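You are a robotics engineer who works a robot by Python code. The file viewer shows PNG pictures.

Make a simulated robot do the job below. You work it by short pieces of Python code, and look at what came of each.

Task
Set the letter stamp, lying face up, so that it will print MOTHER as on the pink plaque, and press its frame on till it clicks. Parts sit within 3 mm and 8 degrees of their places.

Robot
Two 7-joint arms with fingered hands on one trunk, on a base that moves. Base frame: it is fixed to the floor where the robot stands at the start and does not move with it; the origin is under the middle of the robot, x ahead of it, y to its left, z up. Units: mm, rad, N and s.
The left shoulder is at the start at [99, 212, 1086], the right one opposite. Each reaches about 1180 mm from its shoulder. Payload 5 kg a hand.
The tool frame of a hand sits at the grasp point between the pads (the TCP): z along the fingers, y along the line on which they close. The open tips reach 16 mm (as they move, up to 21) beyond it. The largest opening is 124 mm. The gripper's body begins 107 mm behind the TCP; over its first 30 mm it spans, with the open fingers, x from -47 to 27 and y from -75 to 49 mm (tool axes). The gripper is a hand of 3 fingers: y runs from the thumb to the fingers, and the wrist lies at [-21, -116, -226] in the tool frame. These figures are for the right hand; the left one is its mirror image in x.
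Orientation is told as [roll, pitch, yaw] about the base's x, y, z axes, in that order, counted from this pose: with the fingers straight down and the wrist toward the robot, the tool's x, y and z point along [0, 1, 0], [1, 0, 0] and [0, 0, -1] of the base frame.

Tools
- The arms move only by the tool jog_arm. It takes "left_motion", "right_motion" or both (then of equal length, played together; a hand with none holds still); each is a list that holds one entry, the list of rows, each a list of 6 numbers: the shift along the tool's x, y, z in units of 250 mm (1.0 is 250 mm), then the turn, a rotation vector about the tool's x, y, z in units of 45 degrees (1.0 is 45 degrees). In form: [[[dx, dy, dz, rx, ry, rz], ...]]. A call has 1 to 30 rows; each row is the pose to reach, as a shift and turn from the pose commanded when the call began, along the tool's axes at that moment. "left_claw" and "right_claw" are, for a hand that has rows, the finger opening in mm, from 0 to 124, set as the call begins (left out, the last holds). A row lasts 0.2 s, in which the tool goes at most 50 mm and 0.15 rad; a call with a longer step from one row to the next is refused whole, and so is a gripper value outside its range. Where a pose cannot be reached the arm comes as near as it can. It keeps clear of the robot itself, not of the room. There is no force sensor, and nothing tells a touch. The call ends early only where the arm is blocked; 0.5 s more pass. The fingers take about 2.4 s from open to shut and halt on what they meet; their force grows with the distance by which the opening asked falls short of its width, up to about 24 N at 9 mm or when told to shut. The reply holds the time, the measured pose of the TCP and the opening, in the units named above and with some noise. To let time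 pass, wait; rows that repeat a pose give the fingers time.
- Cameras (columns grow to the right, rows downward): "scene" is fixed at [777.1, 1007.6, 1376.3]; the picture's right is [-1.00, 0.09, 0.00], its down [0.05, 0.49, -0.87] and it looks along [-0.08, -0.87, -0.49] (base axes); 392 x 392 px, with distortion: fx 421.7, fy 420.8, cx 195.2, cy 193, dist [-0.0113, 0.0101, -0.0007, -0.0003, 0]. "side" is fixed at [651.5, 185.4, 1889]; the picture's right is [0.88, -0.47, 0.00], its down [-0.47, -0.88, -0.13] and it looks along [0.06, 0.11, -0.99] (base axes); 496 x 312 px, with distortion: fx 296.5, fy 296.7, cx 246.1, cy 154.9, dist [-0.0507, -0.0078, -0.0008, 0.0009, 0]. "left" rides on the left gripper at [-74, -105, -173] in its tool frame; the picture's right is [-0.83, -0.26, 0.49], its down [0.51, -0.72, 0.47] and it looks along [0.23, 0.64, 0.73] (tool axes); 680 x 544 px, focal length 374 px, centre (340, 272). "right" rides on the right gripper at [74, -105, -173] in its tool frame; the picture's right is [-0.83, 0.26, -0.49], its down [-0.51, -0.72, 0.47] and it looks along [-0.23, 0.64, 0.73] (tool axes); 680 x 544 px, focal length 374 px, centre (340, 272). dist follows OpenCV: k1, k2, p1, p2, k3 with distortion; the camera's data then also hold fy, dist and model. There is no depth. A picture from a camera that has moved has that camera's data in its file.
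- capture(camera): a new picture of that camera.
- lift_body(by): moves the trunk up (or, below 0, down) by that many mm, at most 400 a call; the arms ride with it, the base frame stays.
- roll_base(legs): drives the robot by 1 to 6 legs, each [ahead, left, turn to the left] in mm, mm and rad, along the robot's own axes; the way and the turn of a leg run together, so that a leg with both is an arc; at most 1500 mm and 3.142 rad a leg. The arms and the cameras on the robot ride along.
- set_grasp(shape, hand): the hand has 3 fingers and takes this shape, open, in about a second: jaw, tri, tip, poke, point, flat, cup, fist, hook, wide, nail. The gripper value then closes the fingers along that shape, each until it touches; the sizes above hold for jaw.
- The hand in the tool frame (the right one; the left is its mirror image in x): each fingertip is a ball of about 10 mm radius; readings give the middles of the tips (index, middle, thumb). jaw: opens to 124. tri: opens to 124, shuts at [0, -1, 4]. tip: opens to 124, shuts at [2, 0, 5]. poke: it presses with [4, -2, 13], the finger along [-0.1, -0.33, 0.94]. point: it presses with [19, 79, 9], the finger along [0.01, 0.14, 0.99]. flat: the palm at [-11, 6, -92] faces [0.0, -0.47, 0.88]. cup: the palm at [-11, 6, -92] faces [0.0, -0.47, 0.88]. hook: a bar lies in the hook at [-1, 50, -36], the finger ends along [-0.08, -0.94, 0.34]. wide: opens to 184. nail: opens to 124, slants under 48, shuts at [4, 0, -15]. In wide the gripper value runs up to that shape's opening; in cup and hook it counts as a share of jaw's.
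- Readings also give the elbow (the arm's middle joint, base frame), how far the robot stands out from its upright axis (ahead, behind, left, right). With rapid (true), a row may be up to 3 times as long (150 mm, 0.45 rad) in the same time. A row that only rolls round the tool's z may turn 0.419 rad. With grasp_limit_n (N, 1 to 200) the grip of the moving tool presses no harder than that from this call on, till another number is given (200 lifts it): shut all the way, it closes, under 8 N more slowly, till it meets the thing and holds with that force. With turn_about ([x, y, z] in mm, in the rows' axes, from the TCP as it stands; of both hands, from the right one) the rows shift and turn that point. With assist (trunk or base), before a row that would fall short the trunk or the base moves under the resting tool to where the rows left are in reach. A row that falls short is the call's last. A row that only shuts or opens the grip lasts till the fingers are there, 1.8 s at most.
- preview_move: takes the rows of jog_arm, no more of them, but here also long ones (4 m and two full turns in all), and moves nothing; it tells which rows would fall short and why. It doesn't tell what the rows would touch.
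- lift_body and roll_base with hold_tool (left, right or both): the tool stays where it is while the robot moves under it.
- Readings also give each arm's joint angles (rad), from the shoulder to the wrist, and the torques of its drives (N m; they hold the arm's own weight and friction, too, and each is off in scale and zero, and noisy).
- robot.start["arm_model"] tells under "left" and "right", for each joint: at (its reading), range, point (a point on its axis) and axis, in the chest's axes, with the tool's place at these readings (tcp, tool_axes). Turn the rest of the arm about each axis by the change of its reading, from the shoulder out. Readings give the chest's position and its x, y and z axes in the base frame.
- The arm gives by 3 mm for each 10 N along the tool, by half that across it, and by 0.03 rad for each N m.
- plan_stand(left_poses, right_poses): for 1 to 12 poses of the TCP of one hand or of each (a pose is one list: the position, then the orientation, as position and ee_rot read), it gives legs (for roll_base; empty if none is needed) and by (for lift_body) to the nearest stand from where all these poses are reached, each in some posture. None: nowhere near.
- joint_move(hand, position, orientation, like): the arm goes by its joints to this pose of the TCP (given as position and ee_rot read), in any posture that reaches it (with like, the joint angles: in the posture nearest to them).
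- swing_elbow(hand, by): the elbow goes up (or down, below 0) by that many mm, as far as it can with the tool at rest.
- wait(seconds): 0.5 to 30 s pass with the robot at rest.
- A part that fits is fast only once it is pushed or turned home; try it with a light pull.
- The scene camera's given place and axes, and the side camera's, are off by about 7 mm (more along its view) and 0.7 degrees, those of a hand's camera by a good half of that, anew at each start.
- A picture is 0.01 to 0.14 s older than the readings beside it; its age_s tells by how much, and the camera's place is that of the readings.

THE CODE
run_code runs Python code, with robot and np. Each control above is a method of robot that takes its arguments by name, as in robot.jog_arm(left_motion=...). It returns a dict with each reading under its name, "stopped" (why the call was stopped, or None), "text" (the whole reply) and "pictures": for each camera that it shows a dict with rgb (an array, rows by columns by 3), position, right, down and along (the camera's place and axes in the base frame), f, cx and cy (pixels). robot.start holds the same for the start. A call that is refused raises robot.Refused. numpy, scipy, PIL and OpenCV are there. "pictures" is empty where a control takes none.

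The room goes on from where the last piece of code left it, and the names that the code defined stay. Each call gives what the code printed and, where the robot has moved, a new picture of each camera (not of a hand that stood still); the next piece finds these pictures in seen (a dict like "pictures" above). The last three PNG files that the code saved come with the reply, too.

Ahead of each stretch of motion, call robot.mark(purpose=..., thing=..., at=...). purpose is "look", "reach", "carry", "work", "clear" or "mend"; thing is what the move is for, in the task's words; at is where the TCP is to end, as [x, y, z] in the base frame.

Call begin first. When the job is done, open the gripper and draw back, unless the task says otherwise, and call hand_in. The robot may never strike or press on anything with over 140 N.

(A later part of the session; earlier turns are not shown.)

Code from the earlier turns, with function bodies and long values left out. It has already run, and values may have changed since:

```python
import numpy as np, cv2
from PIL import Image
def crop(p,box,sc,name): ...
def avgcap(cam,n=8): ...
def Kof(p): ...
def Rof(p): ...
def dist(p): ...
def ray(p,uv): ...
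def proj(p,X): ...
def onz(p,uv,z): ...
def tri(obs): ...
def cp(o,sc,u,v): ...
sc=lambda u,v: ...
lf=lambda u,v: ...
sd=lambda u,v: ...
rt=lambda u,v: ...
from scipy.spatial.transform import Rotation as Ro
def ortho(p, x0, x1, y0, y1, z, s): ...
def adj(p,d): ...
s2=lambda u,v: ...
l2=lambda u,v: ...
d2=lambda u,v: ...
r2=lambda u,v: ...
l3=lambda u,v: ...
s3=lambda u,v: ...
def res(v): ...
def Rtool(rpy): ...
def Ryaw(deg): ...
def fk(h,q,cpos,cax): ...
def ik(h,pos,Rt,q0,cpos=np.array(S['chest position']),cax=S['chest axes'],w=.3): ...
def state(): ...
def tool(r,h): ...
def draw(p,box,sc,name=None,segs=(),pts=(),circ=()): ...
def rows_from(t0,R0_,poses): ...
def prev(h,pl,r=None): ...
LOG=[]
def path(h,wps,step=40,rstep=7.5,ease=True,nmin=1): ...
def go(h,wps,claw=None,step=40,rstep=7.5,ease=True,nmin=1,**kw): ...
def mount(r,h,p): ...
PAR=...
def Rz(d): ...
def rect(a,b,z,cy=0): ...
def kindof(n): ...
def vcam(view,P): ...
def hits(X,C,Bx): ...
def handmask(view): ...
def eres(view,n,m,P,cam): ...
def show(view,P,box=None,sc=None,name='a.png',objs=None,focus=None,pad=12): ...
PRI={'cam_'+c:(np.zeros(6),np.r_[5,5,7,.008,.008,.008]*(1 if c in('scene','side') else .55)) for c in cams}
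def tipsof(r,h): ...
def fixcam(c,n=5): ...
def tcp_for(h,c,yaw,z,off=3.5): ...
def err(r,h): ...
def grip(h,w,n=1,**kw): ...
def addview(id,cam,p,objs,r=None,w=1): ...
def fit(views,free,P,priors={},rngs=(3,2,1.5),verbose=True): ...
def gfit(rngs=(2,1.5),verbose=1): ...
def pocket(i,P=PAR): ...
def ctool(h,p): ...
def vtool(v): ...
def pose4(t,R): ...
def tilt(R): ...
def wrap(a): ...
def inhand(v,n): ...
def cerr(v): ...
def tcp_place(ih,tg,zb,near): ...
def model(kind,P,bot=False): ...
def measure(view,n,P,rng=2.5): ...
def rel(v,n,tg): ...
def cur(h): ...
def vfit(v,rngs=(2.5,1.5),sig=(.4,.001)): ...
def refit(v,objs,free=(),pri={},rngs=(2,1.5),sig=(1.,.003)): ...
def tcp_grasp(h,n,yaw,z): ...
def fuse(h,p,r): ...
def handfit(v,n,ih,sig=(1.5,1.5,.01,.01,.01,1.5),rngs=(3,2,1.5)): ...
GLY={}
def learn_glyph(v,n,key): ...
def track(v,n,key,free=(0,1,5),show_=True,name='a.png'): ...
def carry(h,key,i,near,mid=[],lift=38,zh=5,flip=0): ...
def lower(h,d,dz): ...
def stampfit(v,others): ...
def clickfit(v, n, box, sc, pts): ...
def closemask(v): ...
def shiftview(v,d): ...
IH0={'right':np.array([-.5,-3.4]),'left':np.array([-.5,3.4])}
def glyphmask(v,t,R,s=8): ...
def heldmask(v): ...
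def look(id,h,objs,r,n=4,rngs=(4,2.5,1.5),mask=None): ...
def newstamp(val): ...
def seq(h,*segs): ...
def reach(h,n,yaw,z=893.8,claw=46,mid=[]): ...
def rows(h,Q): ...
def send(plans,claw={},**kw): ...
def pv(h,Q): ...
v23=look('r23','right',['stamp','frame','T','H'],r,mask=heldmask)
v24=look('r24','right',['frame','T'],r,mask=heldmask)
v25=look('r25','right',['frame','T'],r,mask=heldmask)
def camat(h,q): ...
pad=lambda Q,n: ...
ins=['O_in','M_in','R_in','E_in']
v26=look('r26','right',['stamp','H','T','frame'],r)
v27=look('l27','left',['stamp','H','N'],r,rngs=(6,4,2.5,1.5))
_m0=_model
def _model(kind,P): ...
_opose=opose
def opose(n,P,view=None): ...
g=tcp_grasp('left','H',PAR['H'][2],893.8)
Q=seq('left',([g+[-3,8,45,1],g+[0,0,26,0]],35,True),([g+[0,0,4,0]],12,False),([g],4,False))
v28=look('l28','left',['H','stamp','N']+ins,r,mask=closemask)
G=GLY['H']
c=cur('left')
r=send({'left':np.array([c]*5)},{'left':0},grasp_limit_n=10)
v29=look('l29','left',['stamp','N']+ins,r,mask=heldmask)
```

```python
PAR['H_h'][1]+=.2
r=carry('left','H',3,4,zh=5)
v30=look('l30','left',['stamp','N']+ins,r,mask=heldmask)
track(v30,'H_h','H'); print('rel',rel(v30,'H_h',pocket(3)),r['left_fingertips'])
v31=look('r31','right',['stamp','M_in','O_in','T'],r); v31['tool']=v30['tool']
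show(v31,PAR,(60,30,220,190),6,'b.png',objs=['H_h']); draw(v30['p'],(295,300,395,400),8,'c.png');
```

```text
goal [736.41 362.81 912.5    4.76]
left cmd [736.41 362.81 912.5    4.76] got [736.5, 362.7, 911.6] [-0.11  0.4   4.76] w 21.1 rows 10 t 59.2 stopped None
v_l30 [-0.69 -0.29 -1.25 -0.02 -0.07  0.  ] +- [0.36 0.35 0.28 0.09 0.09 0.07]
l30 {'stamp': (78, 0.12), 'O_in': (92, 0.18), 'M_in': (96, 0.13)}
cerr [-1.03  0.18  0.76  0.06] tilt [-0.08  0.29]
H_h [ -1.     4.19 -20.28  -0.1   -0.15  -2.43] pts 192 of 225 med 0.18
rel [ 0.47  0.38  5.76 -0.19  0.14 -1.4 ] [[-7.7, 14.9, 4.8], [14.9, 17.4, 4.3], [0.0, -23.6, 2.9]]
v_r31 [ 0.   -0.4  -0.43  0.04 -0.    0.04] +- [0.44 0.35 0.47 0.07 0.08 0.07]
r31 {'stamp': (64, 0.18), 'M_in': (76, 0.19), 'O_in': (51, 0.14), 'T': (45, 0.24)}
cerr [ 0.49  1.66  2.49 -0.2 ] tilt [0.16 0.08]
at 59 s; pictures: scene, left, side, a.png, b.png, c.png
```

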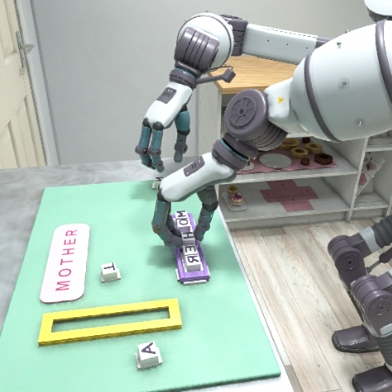

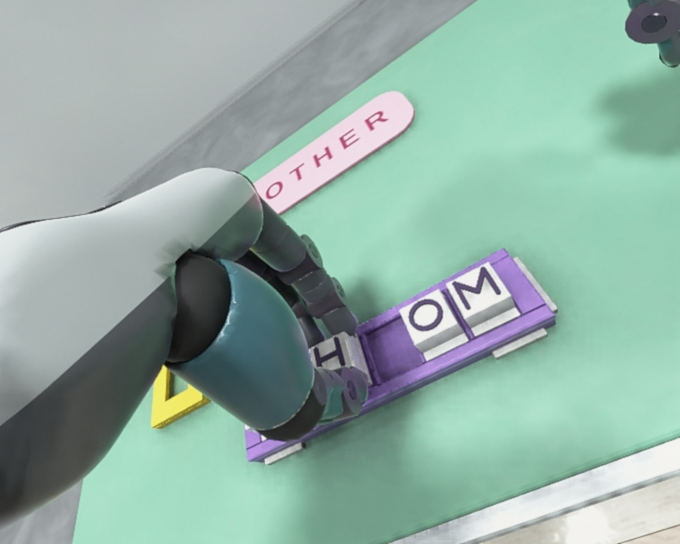

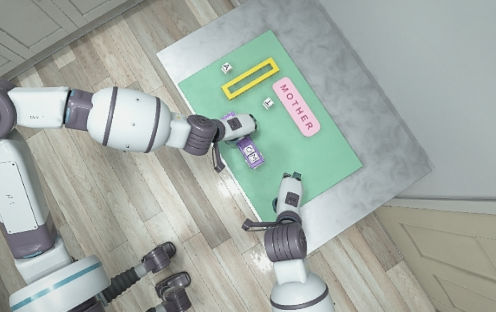

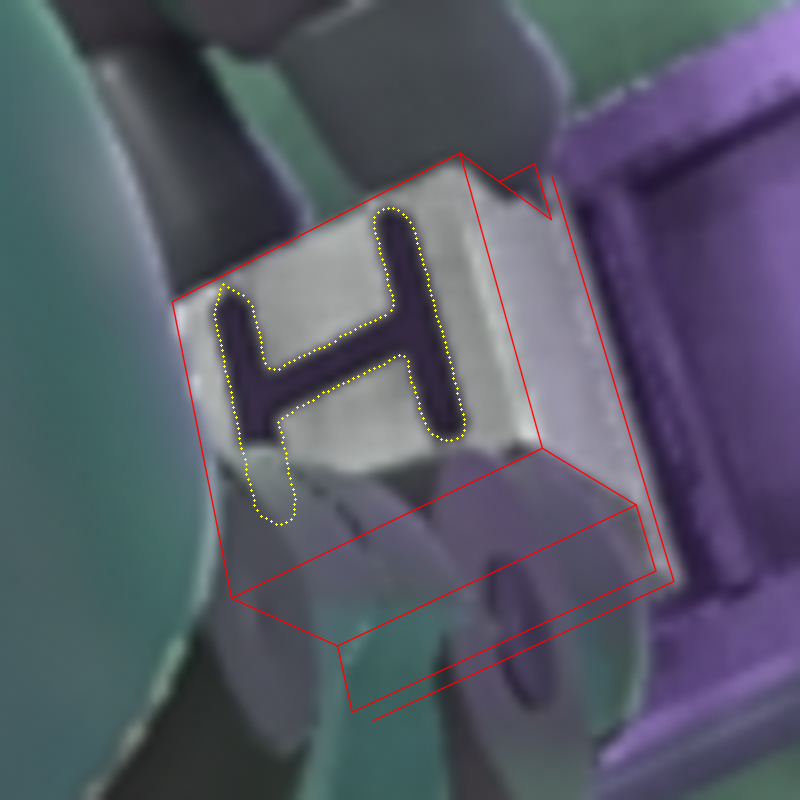

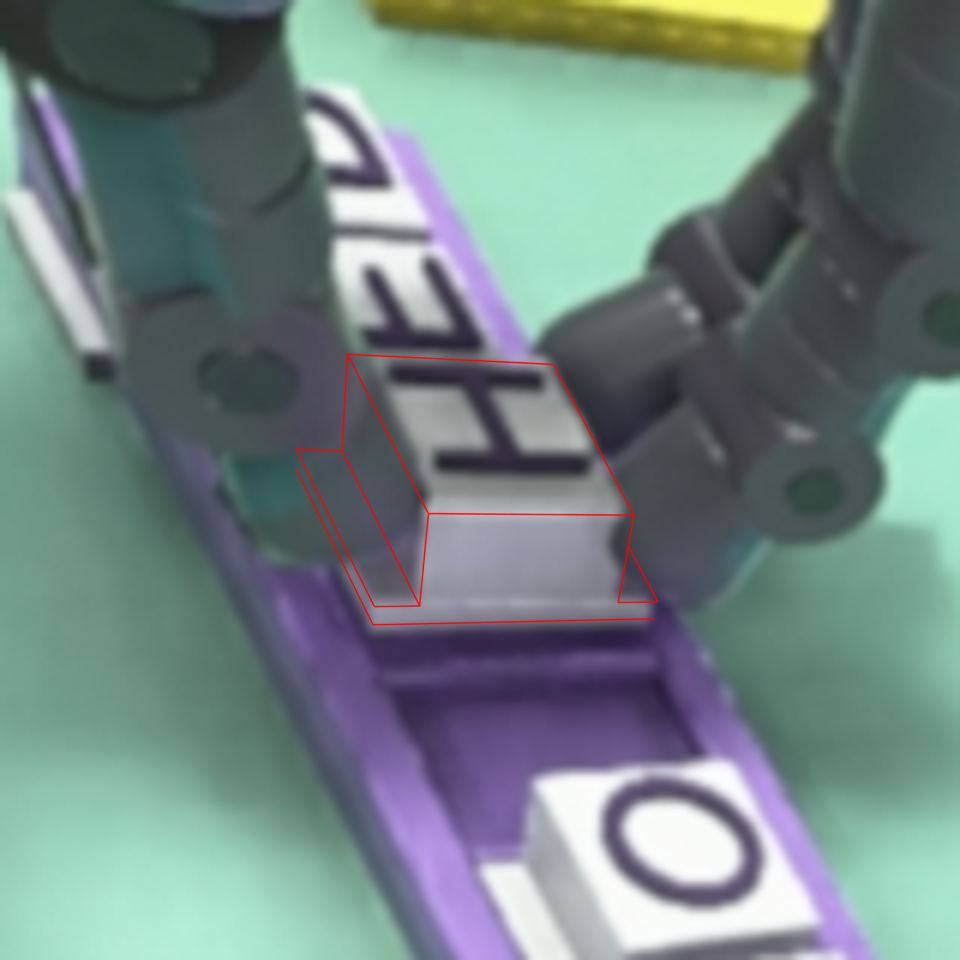

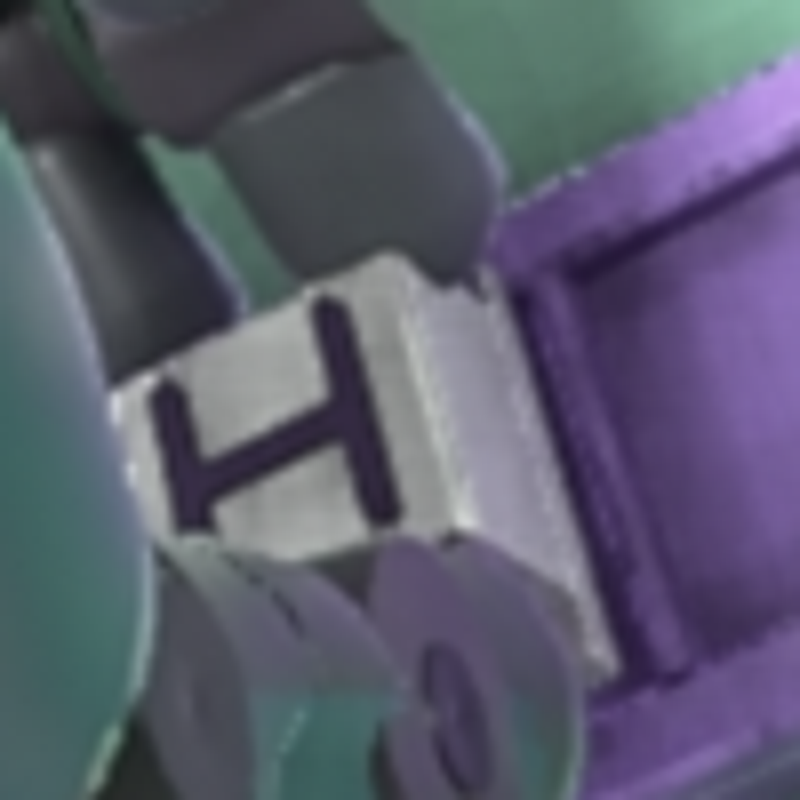

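```python
c=cur('left'); d=np.array([-.4,-.2,0,1.2])
r=send({'left':np.array([c+d+[0,0,-z,0] for z in (1.5,4,6.3,7.3)])})
v32=look('l32','left',['stamp','N']+ins,r,mask=heldmask)
track(v32,'H_h','H'); print('rel',rel(v32,'H_h',pocket(3)),r['left_fingertips'],r['left_joint torques'],LOG[-2]['left_joint torques'])
v33=look('r33','right',['stamp','M_in','O_in','T'],r); v33['tool']=v32['tool']
show(v33,PAR,(60,30,220,190),6,'b.png',objs=['H_h']);
```

```text
left cmd [736.01 362.61 905.2    5.96] got [735.5, 362.9, 906.8] [-0.17 -0.06  6.02] w 21.1 rows 4 t 60.3 stopped None
v_l32 [-0.02 -0.26 -0.42 -0.04 -0.03  0.  ] +- [0.35 0.34 0.27 0.09 0.09 0.07]
l32 {'stamp': (76, 0.1), 'O_in': (104, 0.21), 'M_in': (108, 0.14)}
cerr [-0.88 -0.07  2.    0.09] tilt [-0.11 -0.08]
H_h [ -0.7    4.41 -20.28  -0.1   -0.15  -2.3 ] pts 192 of 225 med 0.17
rel [ 0.52  0.14 -0.31 -0.21 -0.23 -0.05] [[-7.7, 14.9, 4.8], [14.9, 17.4, 4.3], [0.0, -23.6, 2.9]] [27.39, 22.82, 12.7, -5.05, -0.35, 0.76, 0.17] [30.21, 24.2, 14.26, -6.36, -0.61, 0.74, 0.21]
v_r33 [-0.17 -0.57 -0.57  0.05 -0.01  0.07] +- [0.45 0.35 0.48 0.07 0.08 0.07]
r33 {'stamp': (57, 0.16), 'M_in': (75, 0.16), 'O_in': (51, 0.17), 'T': (45, 0.23)}
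cerr [ 0.09  1.81  2.66 -0.22] tilt [0.19 0.07]
at 60 s; pictures: scene, left, side, a.png, b.png
```

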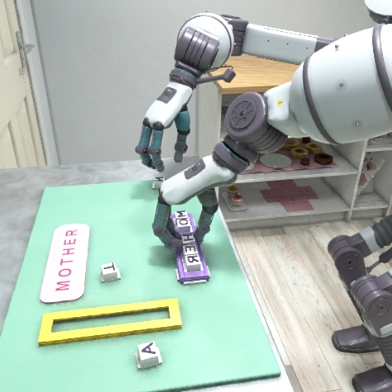

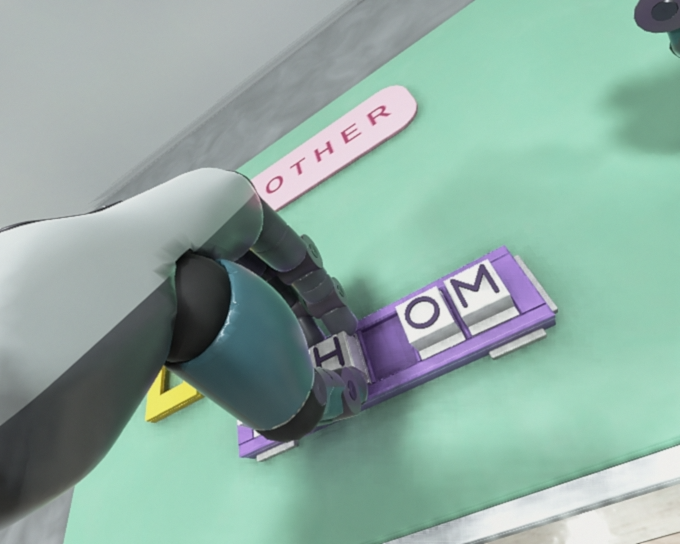

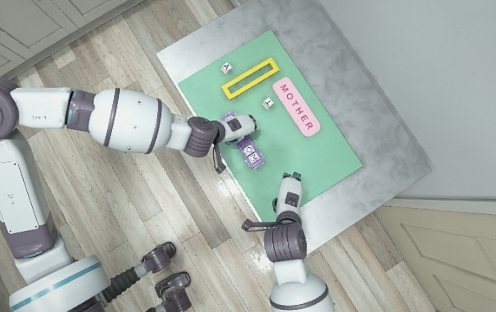

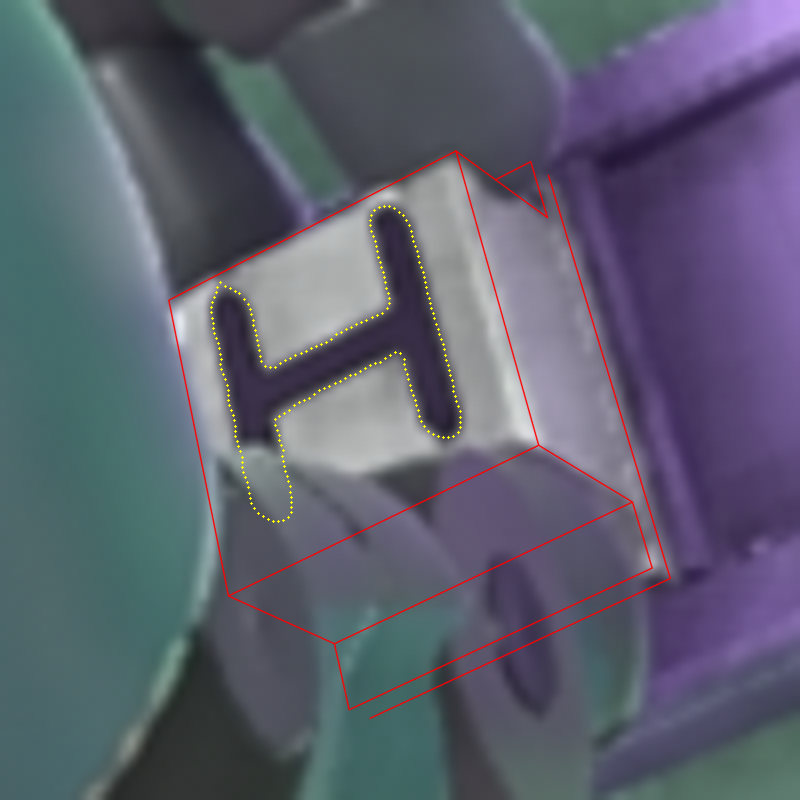

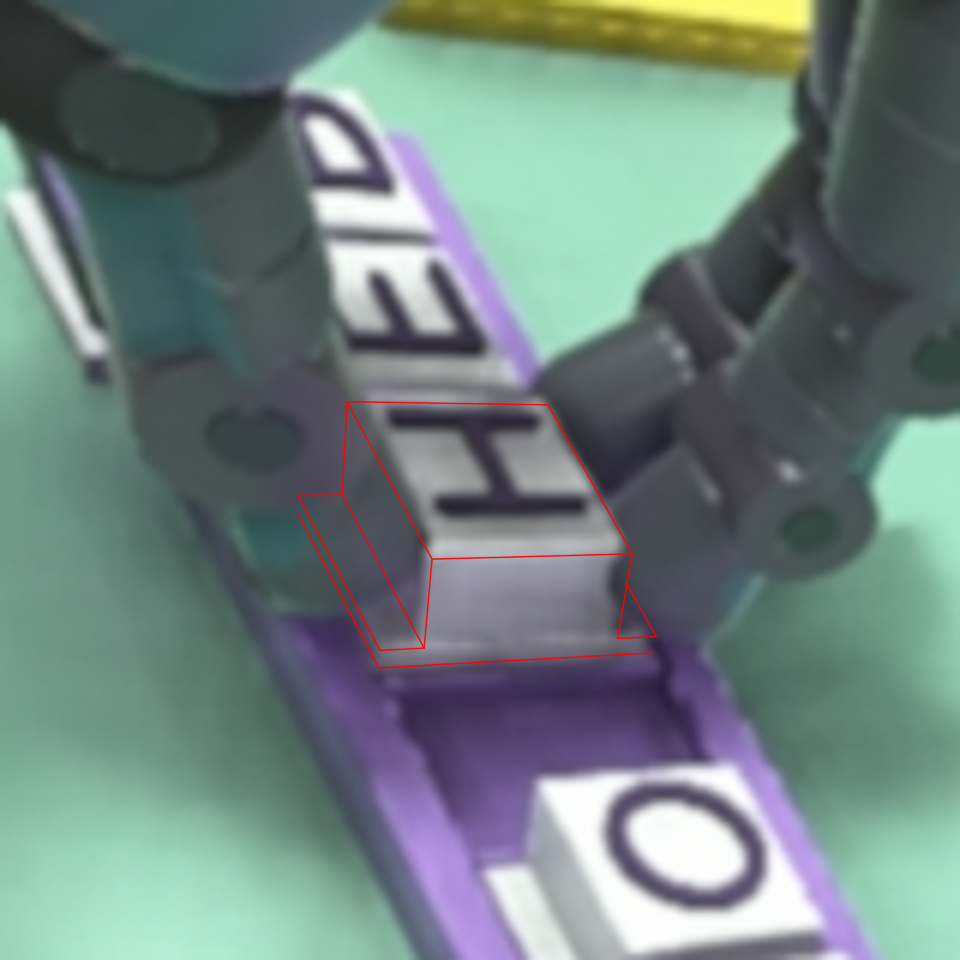

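```python
t,R=opose('H_h',PAR,v32); PAR['Hw']=np.r_[t,Ro.from_matrix(R).as_euler('xyz',degrees=True)]
def polymask(v,pls):
    m=np.zeros(v['p']['rgb'].shape[:2],np.uint8)
    for pl in pls: cv2.fillPoly(m,[np.round(np.array(pl)).astype(np.int32)],1)
    v['mask']=(m>0,m>0)
o=np.array([60,30]); 
polymask(v33,[np.array([(0,0),(290,90),(340,370),(400,480),(425,560),(380,605),(290,620),(120,440),(0,100)])/6+o,np.array([(610,500),(640,450),(700,250),(960,0),(960,560),(720,640),(660,625),(625,610)])/6+o])
ob32,ob33=v32['objs'],v33['objs']
v32['objs']=['stampX','O_in','M_in']; v33['objs']=['stampX','O_in','M_in','T']; PAR['stampX']=PAR['stamp'].copy()
fit([v32,v33],['stampX','v_l32','v_r33'],PAR,PRI,(1.5,)); v32['objs'],v33['objs']=ob32,ob33
def ortho2(v,c,z,name=None,s=14,w=(30,34)):
    cam=vcam(v,PAR); r_,c_=np.mgrid[-w[0]*s:w[0]*s,-w[1]*s:w[1]*s]
    X=np.c_[-r_.ravel()/s,-c_.ravel()/s,np.zeros(r_.size)]@Rz(c[2]).T+np.r_[c[:2],z]; uv=proj(cam,X).astype(np.float32)
    im=cv2.remap(cam['rgb'],uv[:,0].reshape(r_.shape),uv[:,1].reshape(r_.shape),cv2.INTER_CUBIC)
    im=(255*(im/255.)**.6).astype(np.uint8)
    for x in (-17.5,17.5):
        for y in range(-30,31,5): cv2.circle(im,(int((w[1]-y)*s),int((w[0]-x)*s)),2,(255,0,0),-1)
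    for y in (-13.5,13.5,-16.5,16.5):
        for x in range(-15,16,5): cv2.circle(im,(int((w[1]-y)*s),int((w[0]-x)*s)),2,(255,255,0),-1)
    if name: Image.fromarray(im).save(name)
    return im
zr=PAR['zm'][0]+12.3
ortho2(v32,pocket(3),zr,'a.png'); ortho2(v33,pocket(3),zr,'b.png'); ortho2(v27,pocket(3),zr,'c.png');
```

```text
stampX [734.44 351.65   3.77] +- [0.14 0.11 0.12]
l32 {'stampX': (76, 0.07), 'O_in': (104, 0.2), 'M_in': (108, 0.13)}
r33 {'stampX': (67, 0.18), 'O_in': (62, 0.16), 'M_in': (75, 0.18), 'T': (45, 0.25)}
at 60 s; pictures: a.png, b.png, c.png
```

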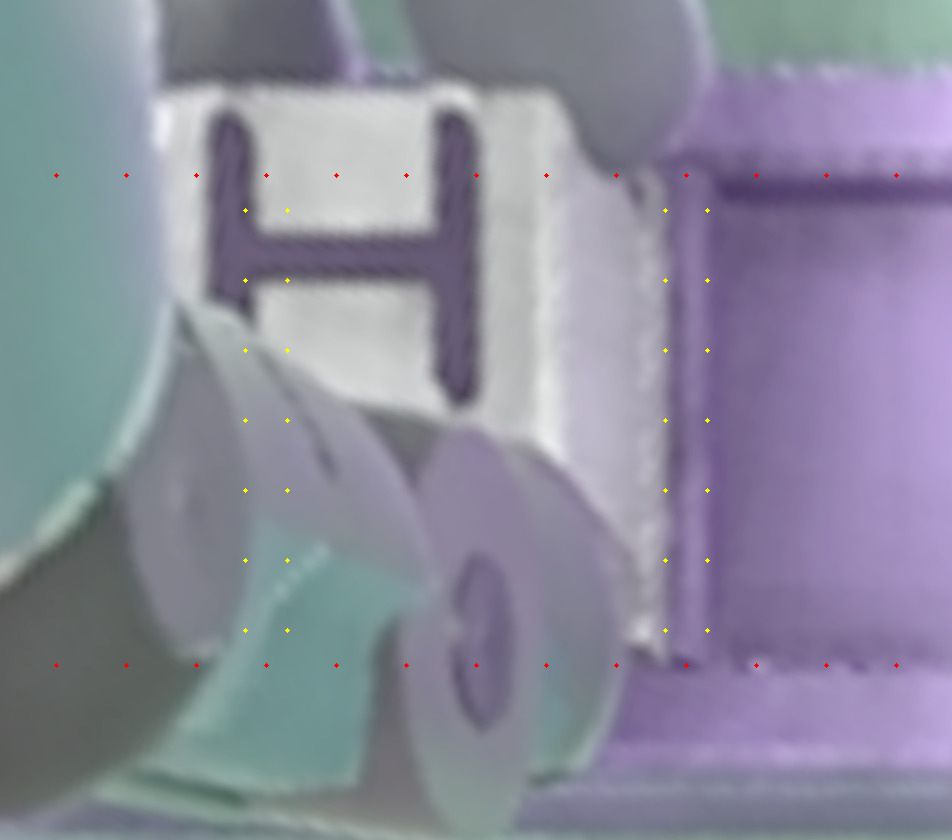

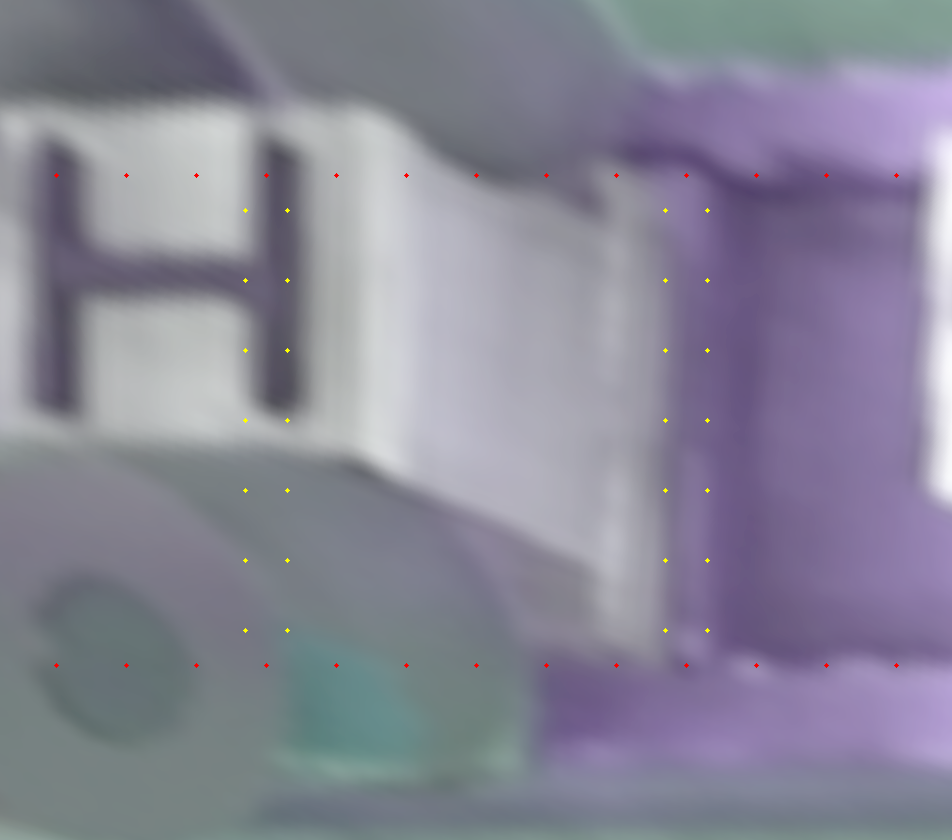

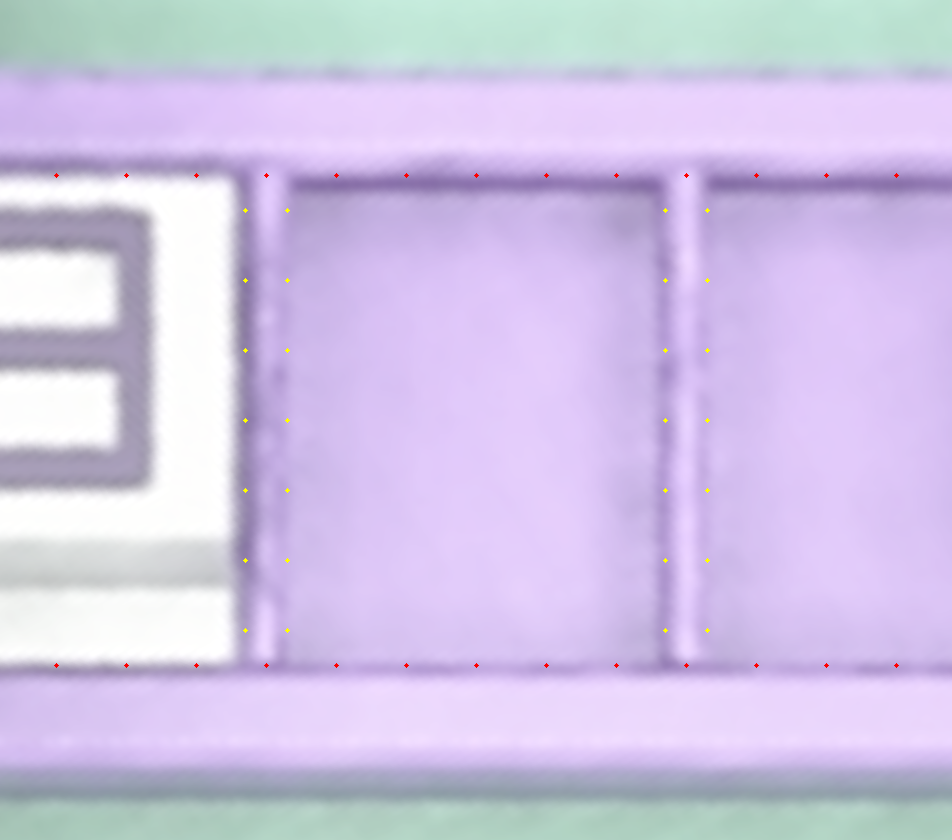

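```python
c=cur('left'); d=np.array([-.3,.3,0,0])
r=send({'left':np.array([c+d+[0,0,-z,0] for z in (.6,1.2,1.3)])})
v34=look('l34','left',['stamp','N']+ins,r,mask=heldmask)
track(v34,'H_h','H'); print('rel',rel(v34,'H_h',pocket(3)),r['left_fingertips'],r['left_joint torques'],LOG[-2]['left_joint torques'])
v35=look('r35','right',['stamp','M_in','O_in','T'],r); v35['tool']=v34['tool']
show(v35,PAR,(60,30,220,190),6,'b.png',objs=['H_h']);
```

```text
left cmd [735.71 362.91 903.9    5.96] got [735.1, 363.0, 906.4] [-0.06 -0.17  6.02] w 21.3 rows 3 t 61.1 stopped None
v_l34 [ 0.22 -1.02 -0.26  0.04 -0.01 -0.05] +- [0.35 0.34 0.27 0.09 0.09 0.07]
l34 {'stamp': (75, 0.13), 'O_in': (101, 0.2), 'M_in': (101, 0.12)}
cerr [-1.04 -0.34  3.36  0.07] tilt [-0.09 -0.24]
H_h [ -0.38   4.4  -20.28  -0.1   -0.15  -2.56] pts 193 of 225 med 0.21
rel [ 0.44  0.21 -0.25 -0.19 -0.39 -0.34] [[-8.1, 16.8, 4.4], [14.9, 17.4, 4.3], [-0.1, -23.0, 2.8]] [26.17, 22.62, 11.01, -2.96, 0.11, 0.23, 0.09] [27.39, 22.82, 12.7, -5.05, -0.35, 0.76, 0.17]
v_r35 [-0.17 -0.67 -0.38  0.04 -0.01  0.07] +- [0.44 0.35 0.48 0.07 0.08 0.07]
r35 {'stamp': (60, 0.17), 'M_in': (75, 0.15), 'O_in': (53, 0.13), 'T': (46, 0.25)}
cerr [ 0.31  1.68  2.56 -0.22] tilt [0.19 0.07]
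at 61 s; pictures: scene, side, a.png, b.png
```

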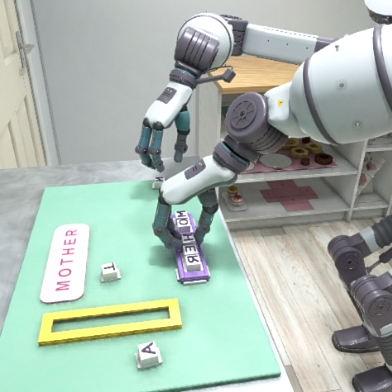

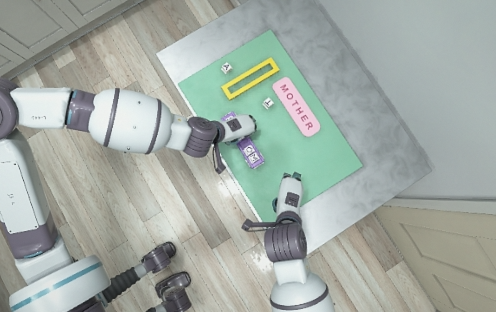

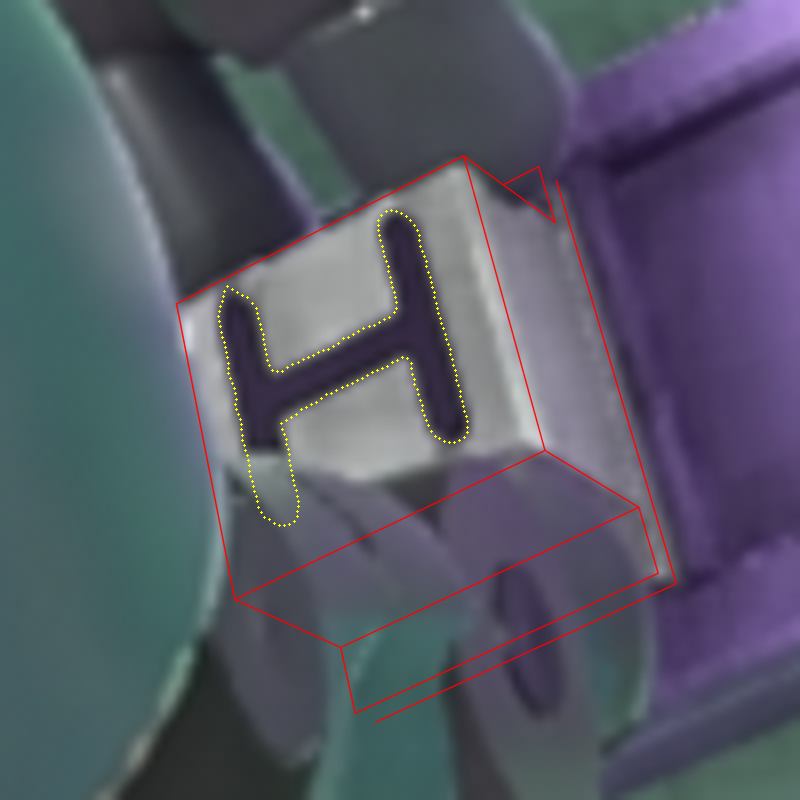

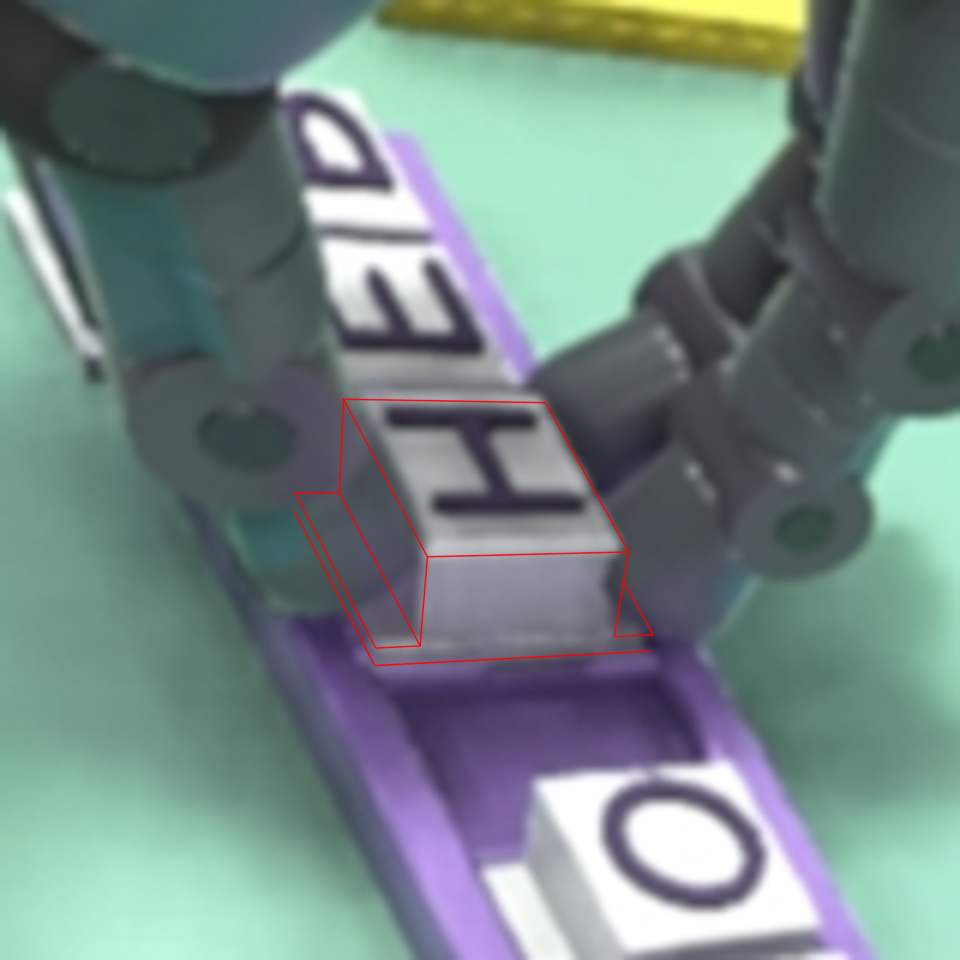

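```python
robot.mark(purpose='mend',thing='letter H',at=[735,363,905])
c=cur('left')
r=send({'left':np.array([c+[0,0,3.2,0],c+[-.7,0,3.8,.2],c+[-.7,0,3.8,.2]])})
v36=look('l36','left',['stamp','N']+ins,r,mask=heldmask)
track(v36,'H_h','H',show_=False); print('rel',rel(v36,'H_h',pocket(3)),r['left_fingertips'],r['left_joint torques'])
v37=look('r37','right',['stamp','M_in','O_in','T'],r); v37['tool']=v36['tool']
show(v37,PAR,(60,30,220,190),6,'c.png',objs=['H_h']);ortho2(v36,pocket(3),zr,'a.png'); ortho2(v37,pocket(3),zr,'b.png');
```

```text
left cmd [735.01 362.91 907.7    6.16] got [735.0, 363.0, 906.2] [-0.17 -0.06  6.02] w 21.3 rows 3 t 61.7 stopped None
v_l36 [-0.15 -0.66 -1.05  0.02 -0.03  0.02] +- [0.35 0.34 0.28 0.09 0.09 0.07]
l36 {'stamp': (75, 0.11), 'O_in': (101, 0.2), 'M_in': (100, 0.15)}
cerr [-0.76 -0.37 -0.19 -0.08] tilt [-0.1  -0.15]
H_h [ -0.31   4.2  -20.28  -0.1   -0.15  -2.33] pts 195 of 225 med 0.21
rel [ 0.08  0.01  0.   -0.2  -0.3  -0.05] [[-8.1, 16.8, 4.4], [14.9, 17.4, 4.3], [-0.1, -23.0, 2.8]] [29.09, 23.64, 13.04, -4.34, -0.26, 0.35, 0.15]
v_r37 [-0.1  -0.69 -0.32  0.03 -0.02  0.06] +- [0.45 0.36 0.48 0.07 0.08 0.07]
r37 {'stamp': (59, 0.19), 'M_in': (76, 0.17), 'O_in': (52, 0.17), 'T': (45, 0.26)}
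cerr [ 0.66  1.69  2.32 -0.21] tilt [0.19 0.1 ]
at 62 s; pictures: scene, side, c.png, a.png, b.png
```

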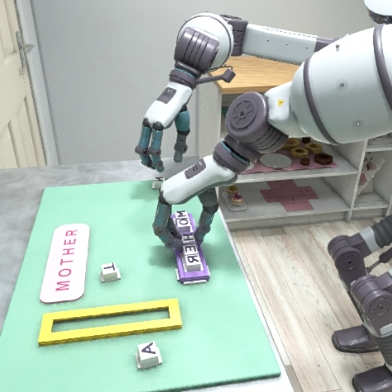

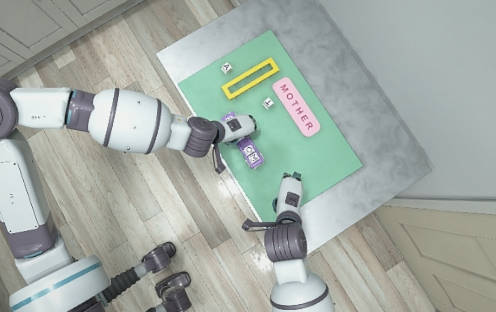

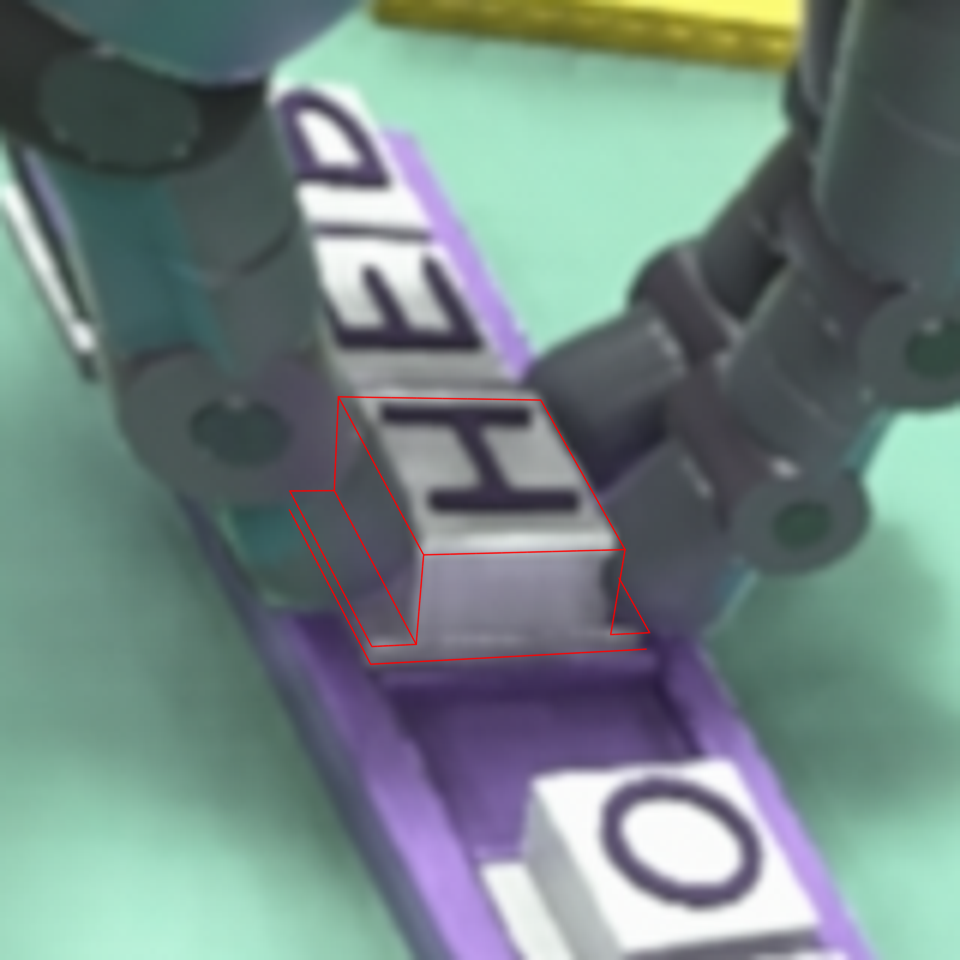

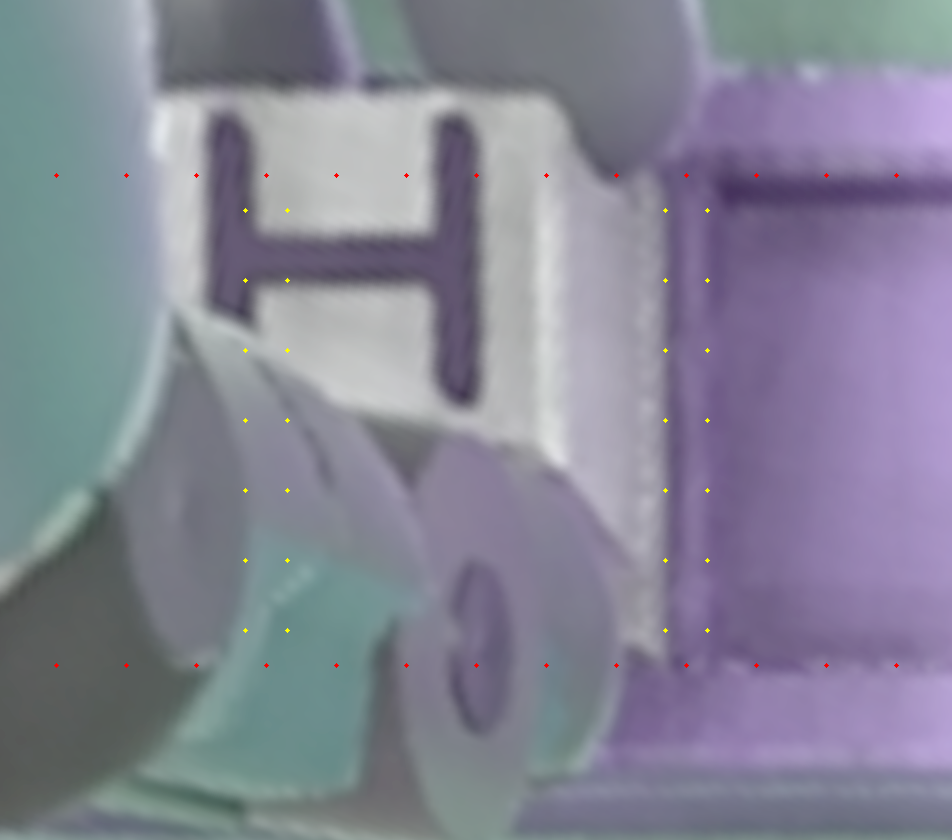

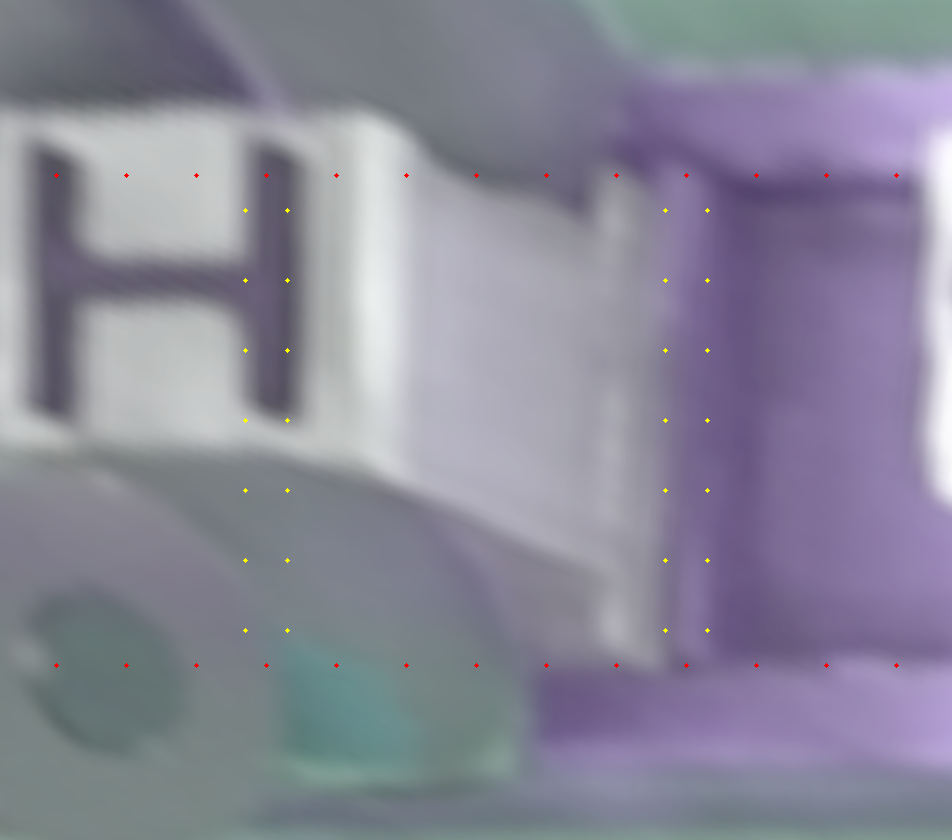

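```python
c=cur('left'); d=np.array([-.15,.45,0,0])
r=send({'left':np.array([c+d+[0,0,-z,0] for z in (-.3,.8,2.3,3.0)])})
v38=look('l38','left',['stamp','N']+ins,r,mask=heldmask)
track(v38,'H_h','H',show_=False); print('rel',rel(v38,'H_h',pocket(3)),r['left_fingertips'],r['left_joint torques'])
v39=look('r39','right',['stamp','M_in','O_in','T'],r); v39['tool']=v38['tool']
show(v39,PAR,(60,30,220,190),6,'c.png',objs=['H_h']);ortho2(v38,pocket(3),zr,'a.png');
```

```text
left cmd [734.86 363.36 904.7    6.16] got [735.0, 362.8, 905.7] [-0.06 -0.06  6.02] w 21.7 rows 4 t 62.7 stopped None
v_l38 [-0.36 -0.29 -1.08 -0.   -0.03  0.01] +- [0.35 0.34 0.27 0.09 0.09 0.07]
l38 {'stamp': (74, 0.11), 'O_in': (103, 0.19), 'M_in': (105, 0.17)}
cerr [-0.9  -1.01  2.54 -0.12] tilt [-0.   -0.11]
H_h [  0.32   4.34 -20.28  -0.1   -0.15  -2.17] pts 196 of 225 med 0.2
rel [ 0.38  0.04 -0.26 -0.1  -0.26  0.06] [[-9.0, 17.3, 5.7], [14.9, 17.4, 4.3], [-0.1, -23.0, 2.8]] [26.26, 22.95, 11.83, -3.69, 0.04, 0.45, 0.08]
v_r39 [-0.02 -0.76 -0.16  0.03  0.    0.05] +- [0.44 0.36 0.48 0.07 0.08 0.08]
r39 {'stamp': (58, 0.17), 'M_in': (75, 0.17), 'O_in': (49, 0.16), 'T': (45, 0.26)}
cerr [ 0.44  1.79  2.7  -0.21] tilt [0.15 0.08]
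at 63 s; pictures: scene, side, c.png, a.png
```

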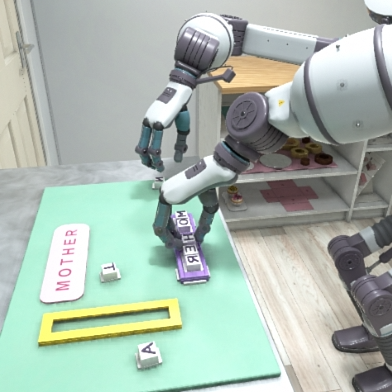

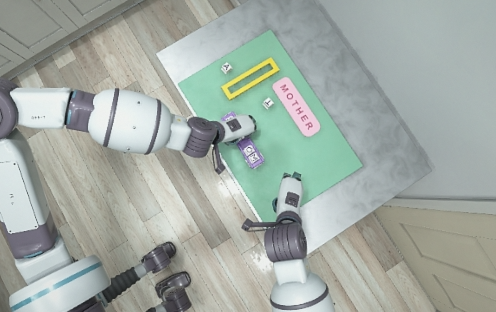

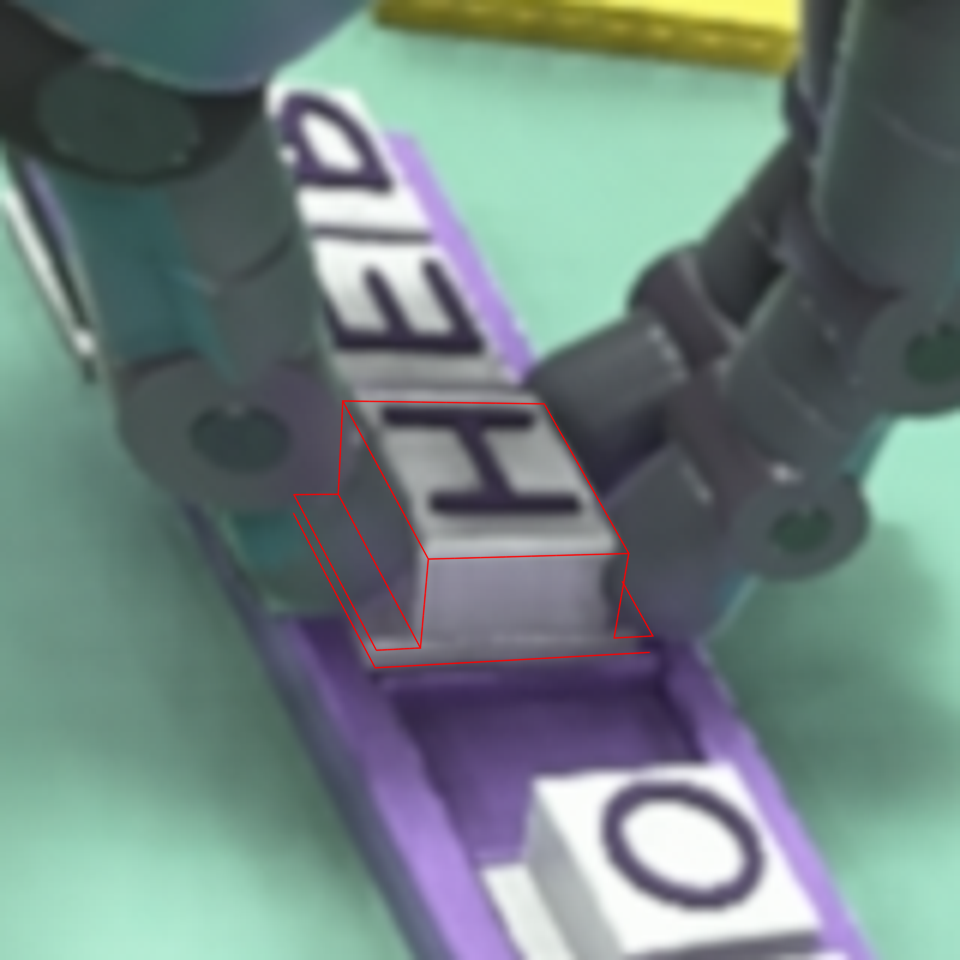

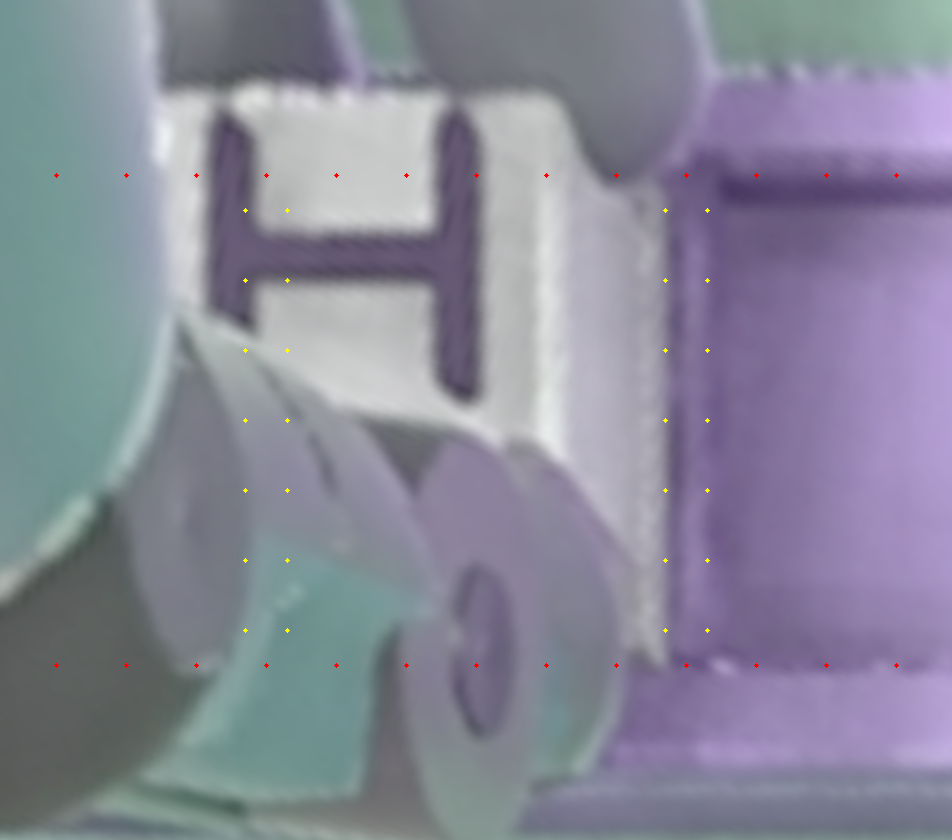

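```python
pL=fuse('left',avgcap('left',14),r); pR=fuse('right',avgcap('right',14),r); v38['p']['rgb']=pL['rgb']; v39['p']['rgb']=pR['rgb']
def big(v,box,sc,name,g=.6):
    p=dict(v['p']); a=v['p']['rgb'][box[1]:box[3],box[0]:box[2]].astype(float); lo,hi=np.percentile(a,.5),np.percentile(a,97)
    p['rgb']=(255*np.clip((v['p']['rgb']-lo)/(hi-lo),0,1)**g).astype(np.uint8); return draw(p,box,sc,name)
big(v38,(305,315,395,405),12,'a.png',.8); big(v39,(100,85,190,160),12,'b.png',.8)
s=fixcam('scene',12); big(dict(p=s),(165,215,215,275),18,'c.png',.8);
```

```text
at 63 s; pictures: a.png, b.png, c.png
```

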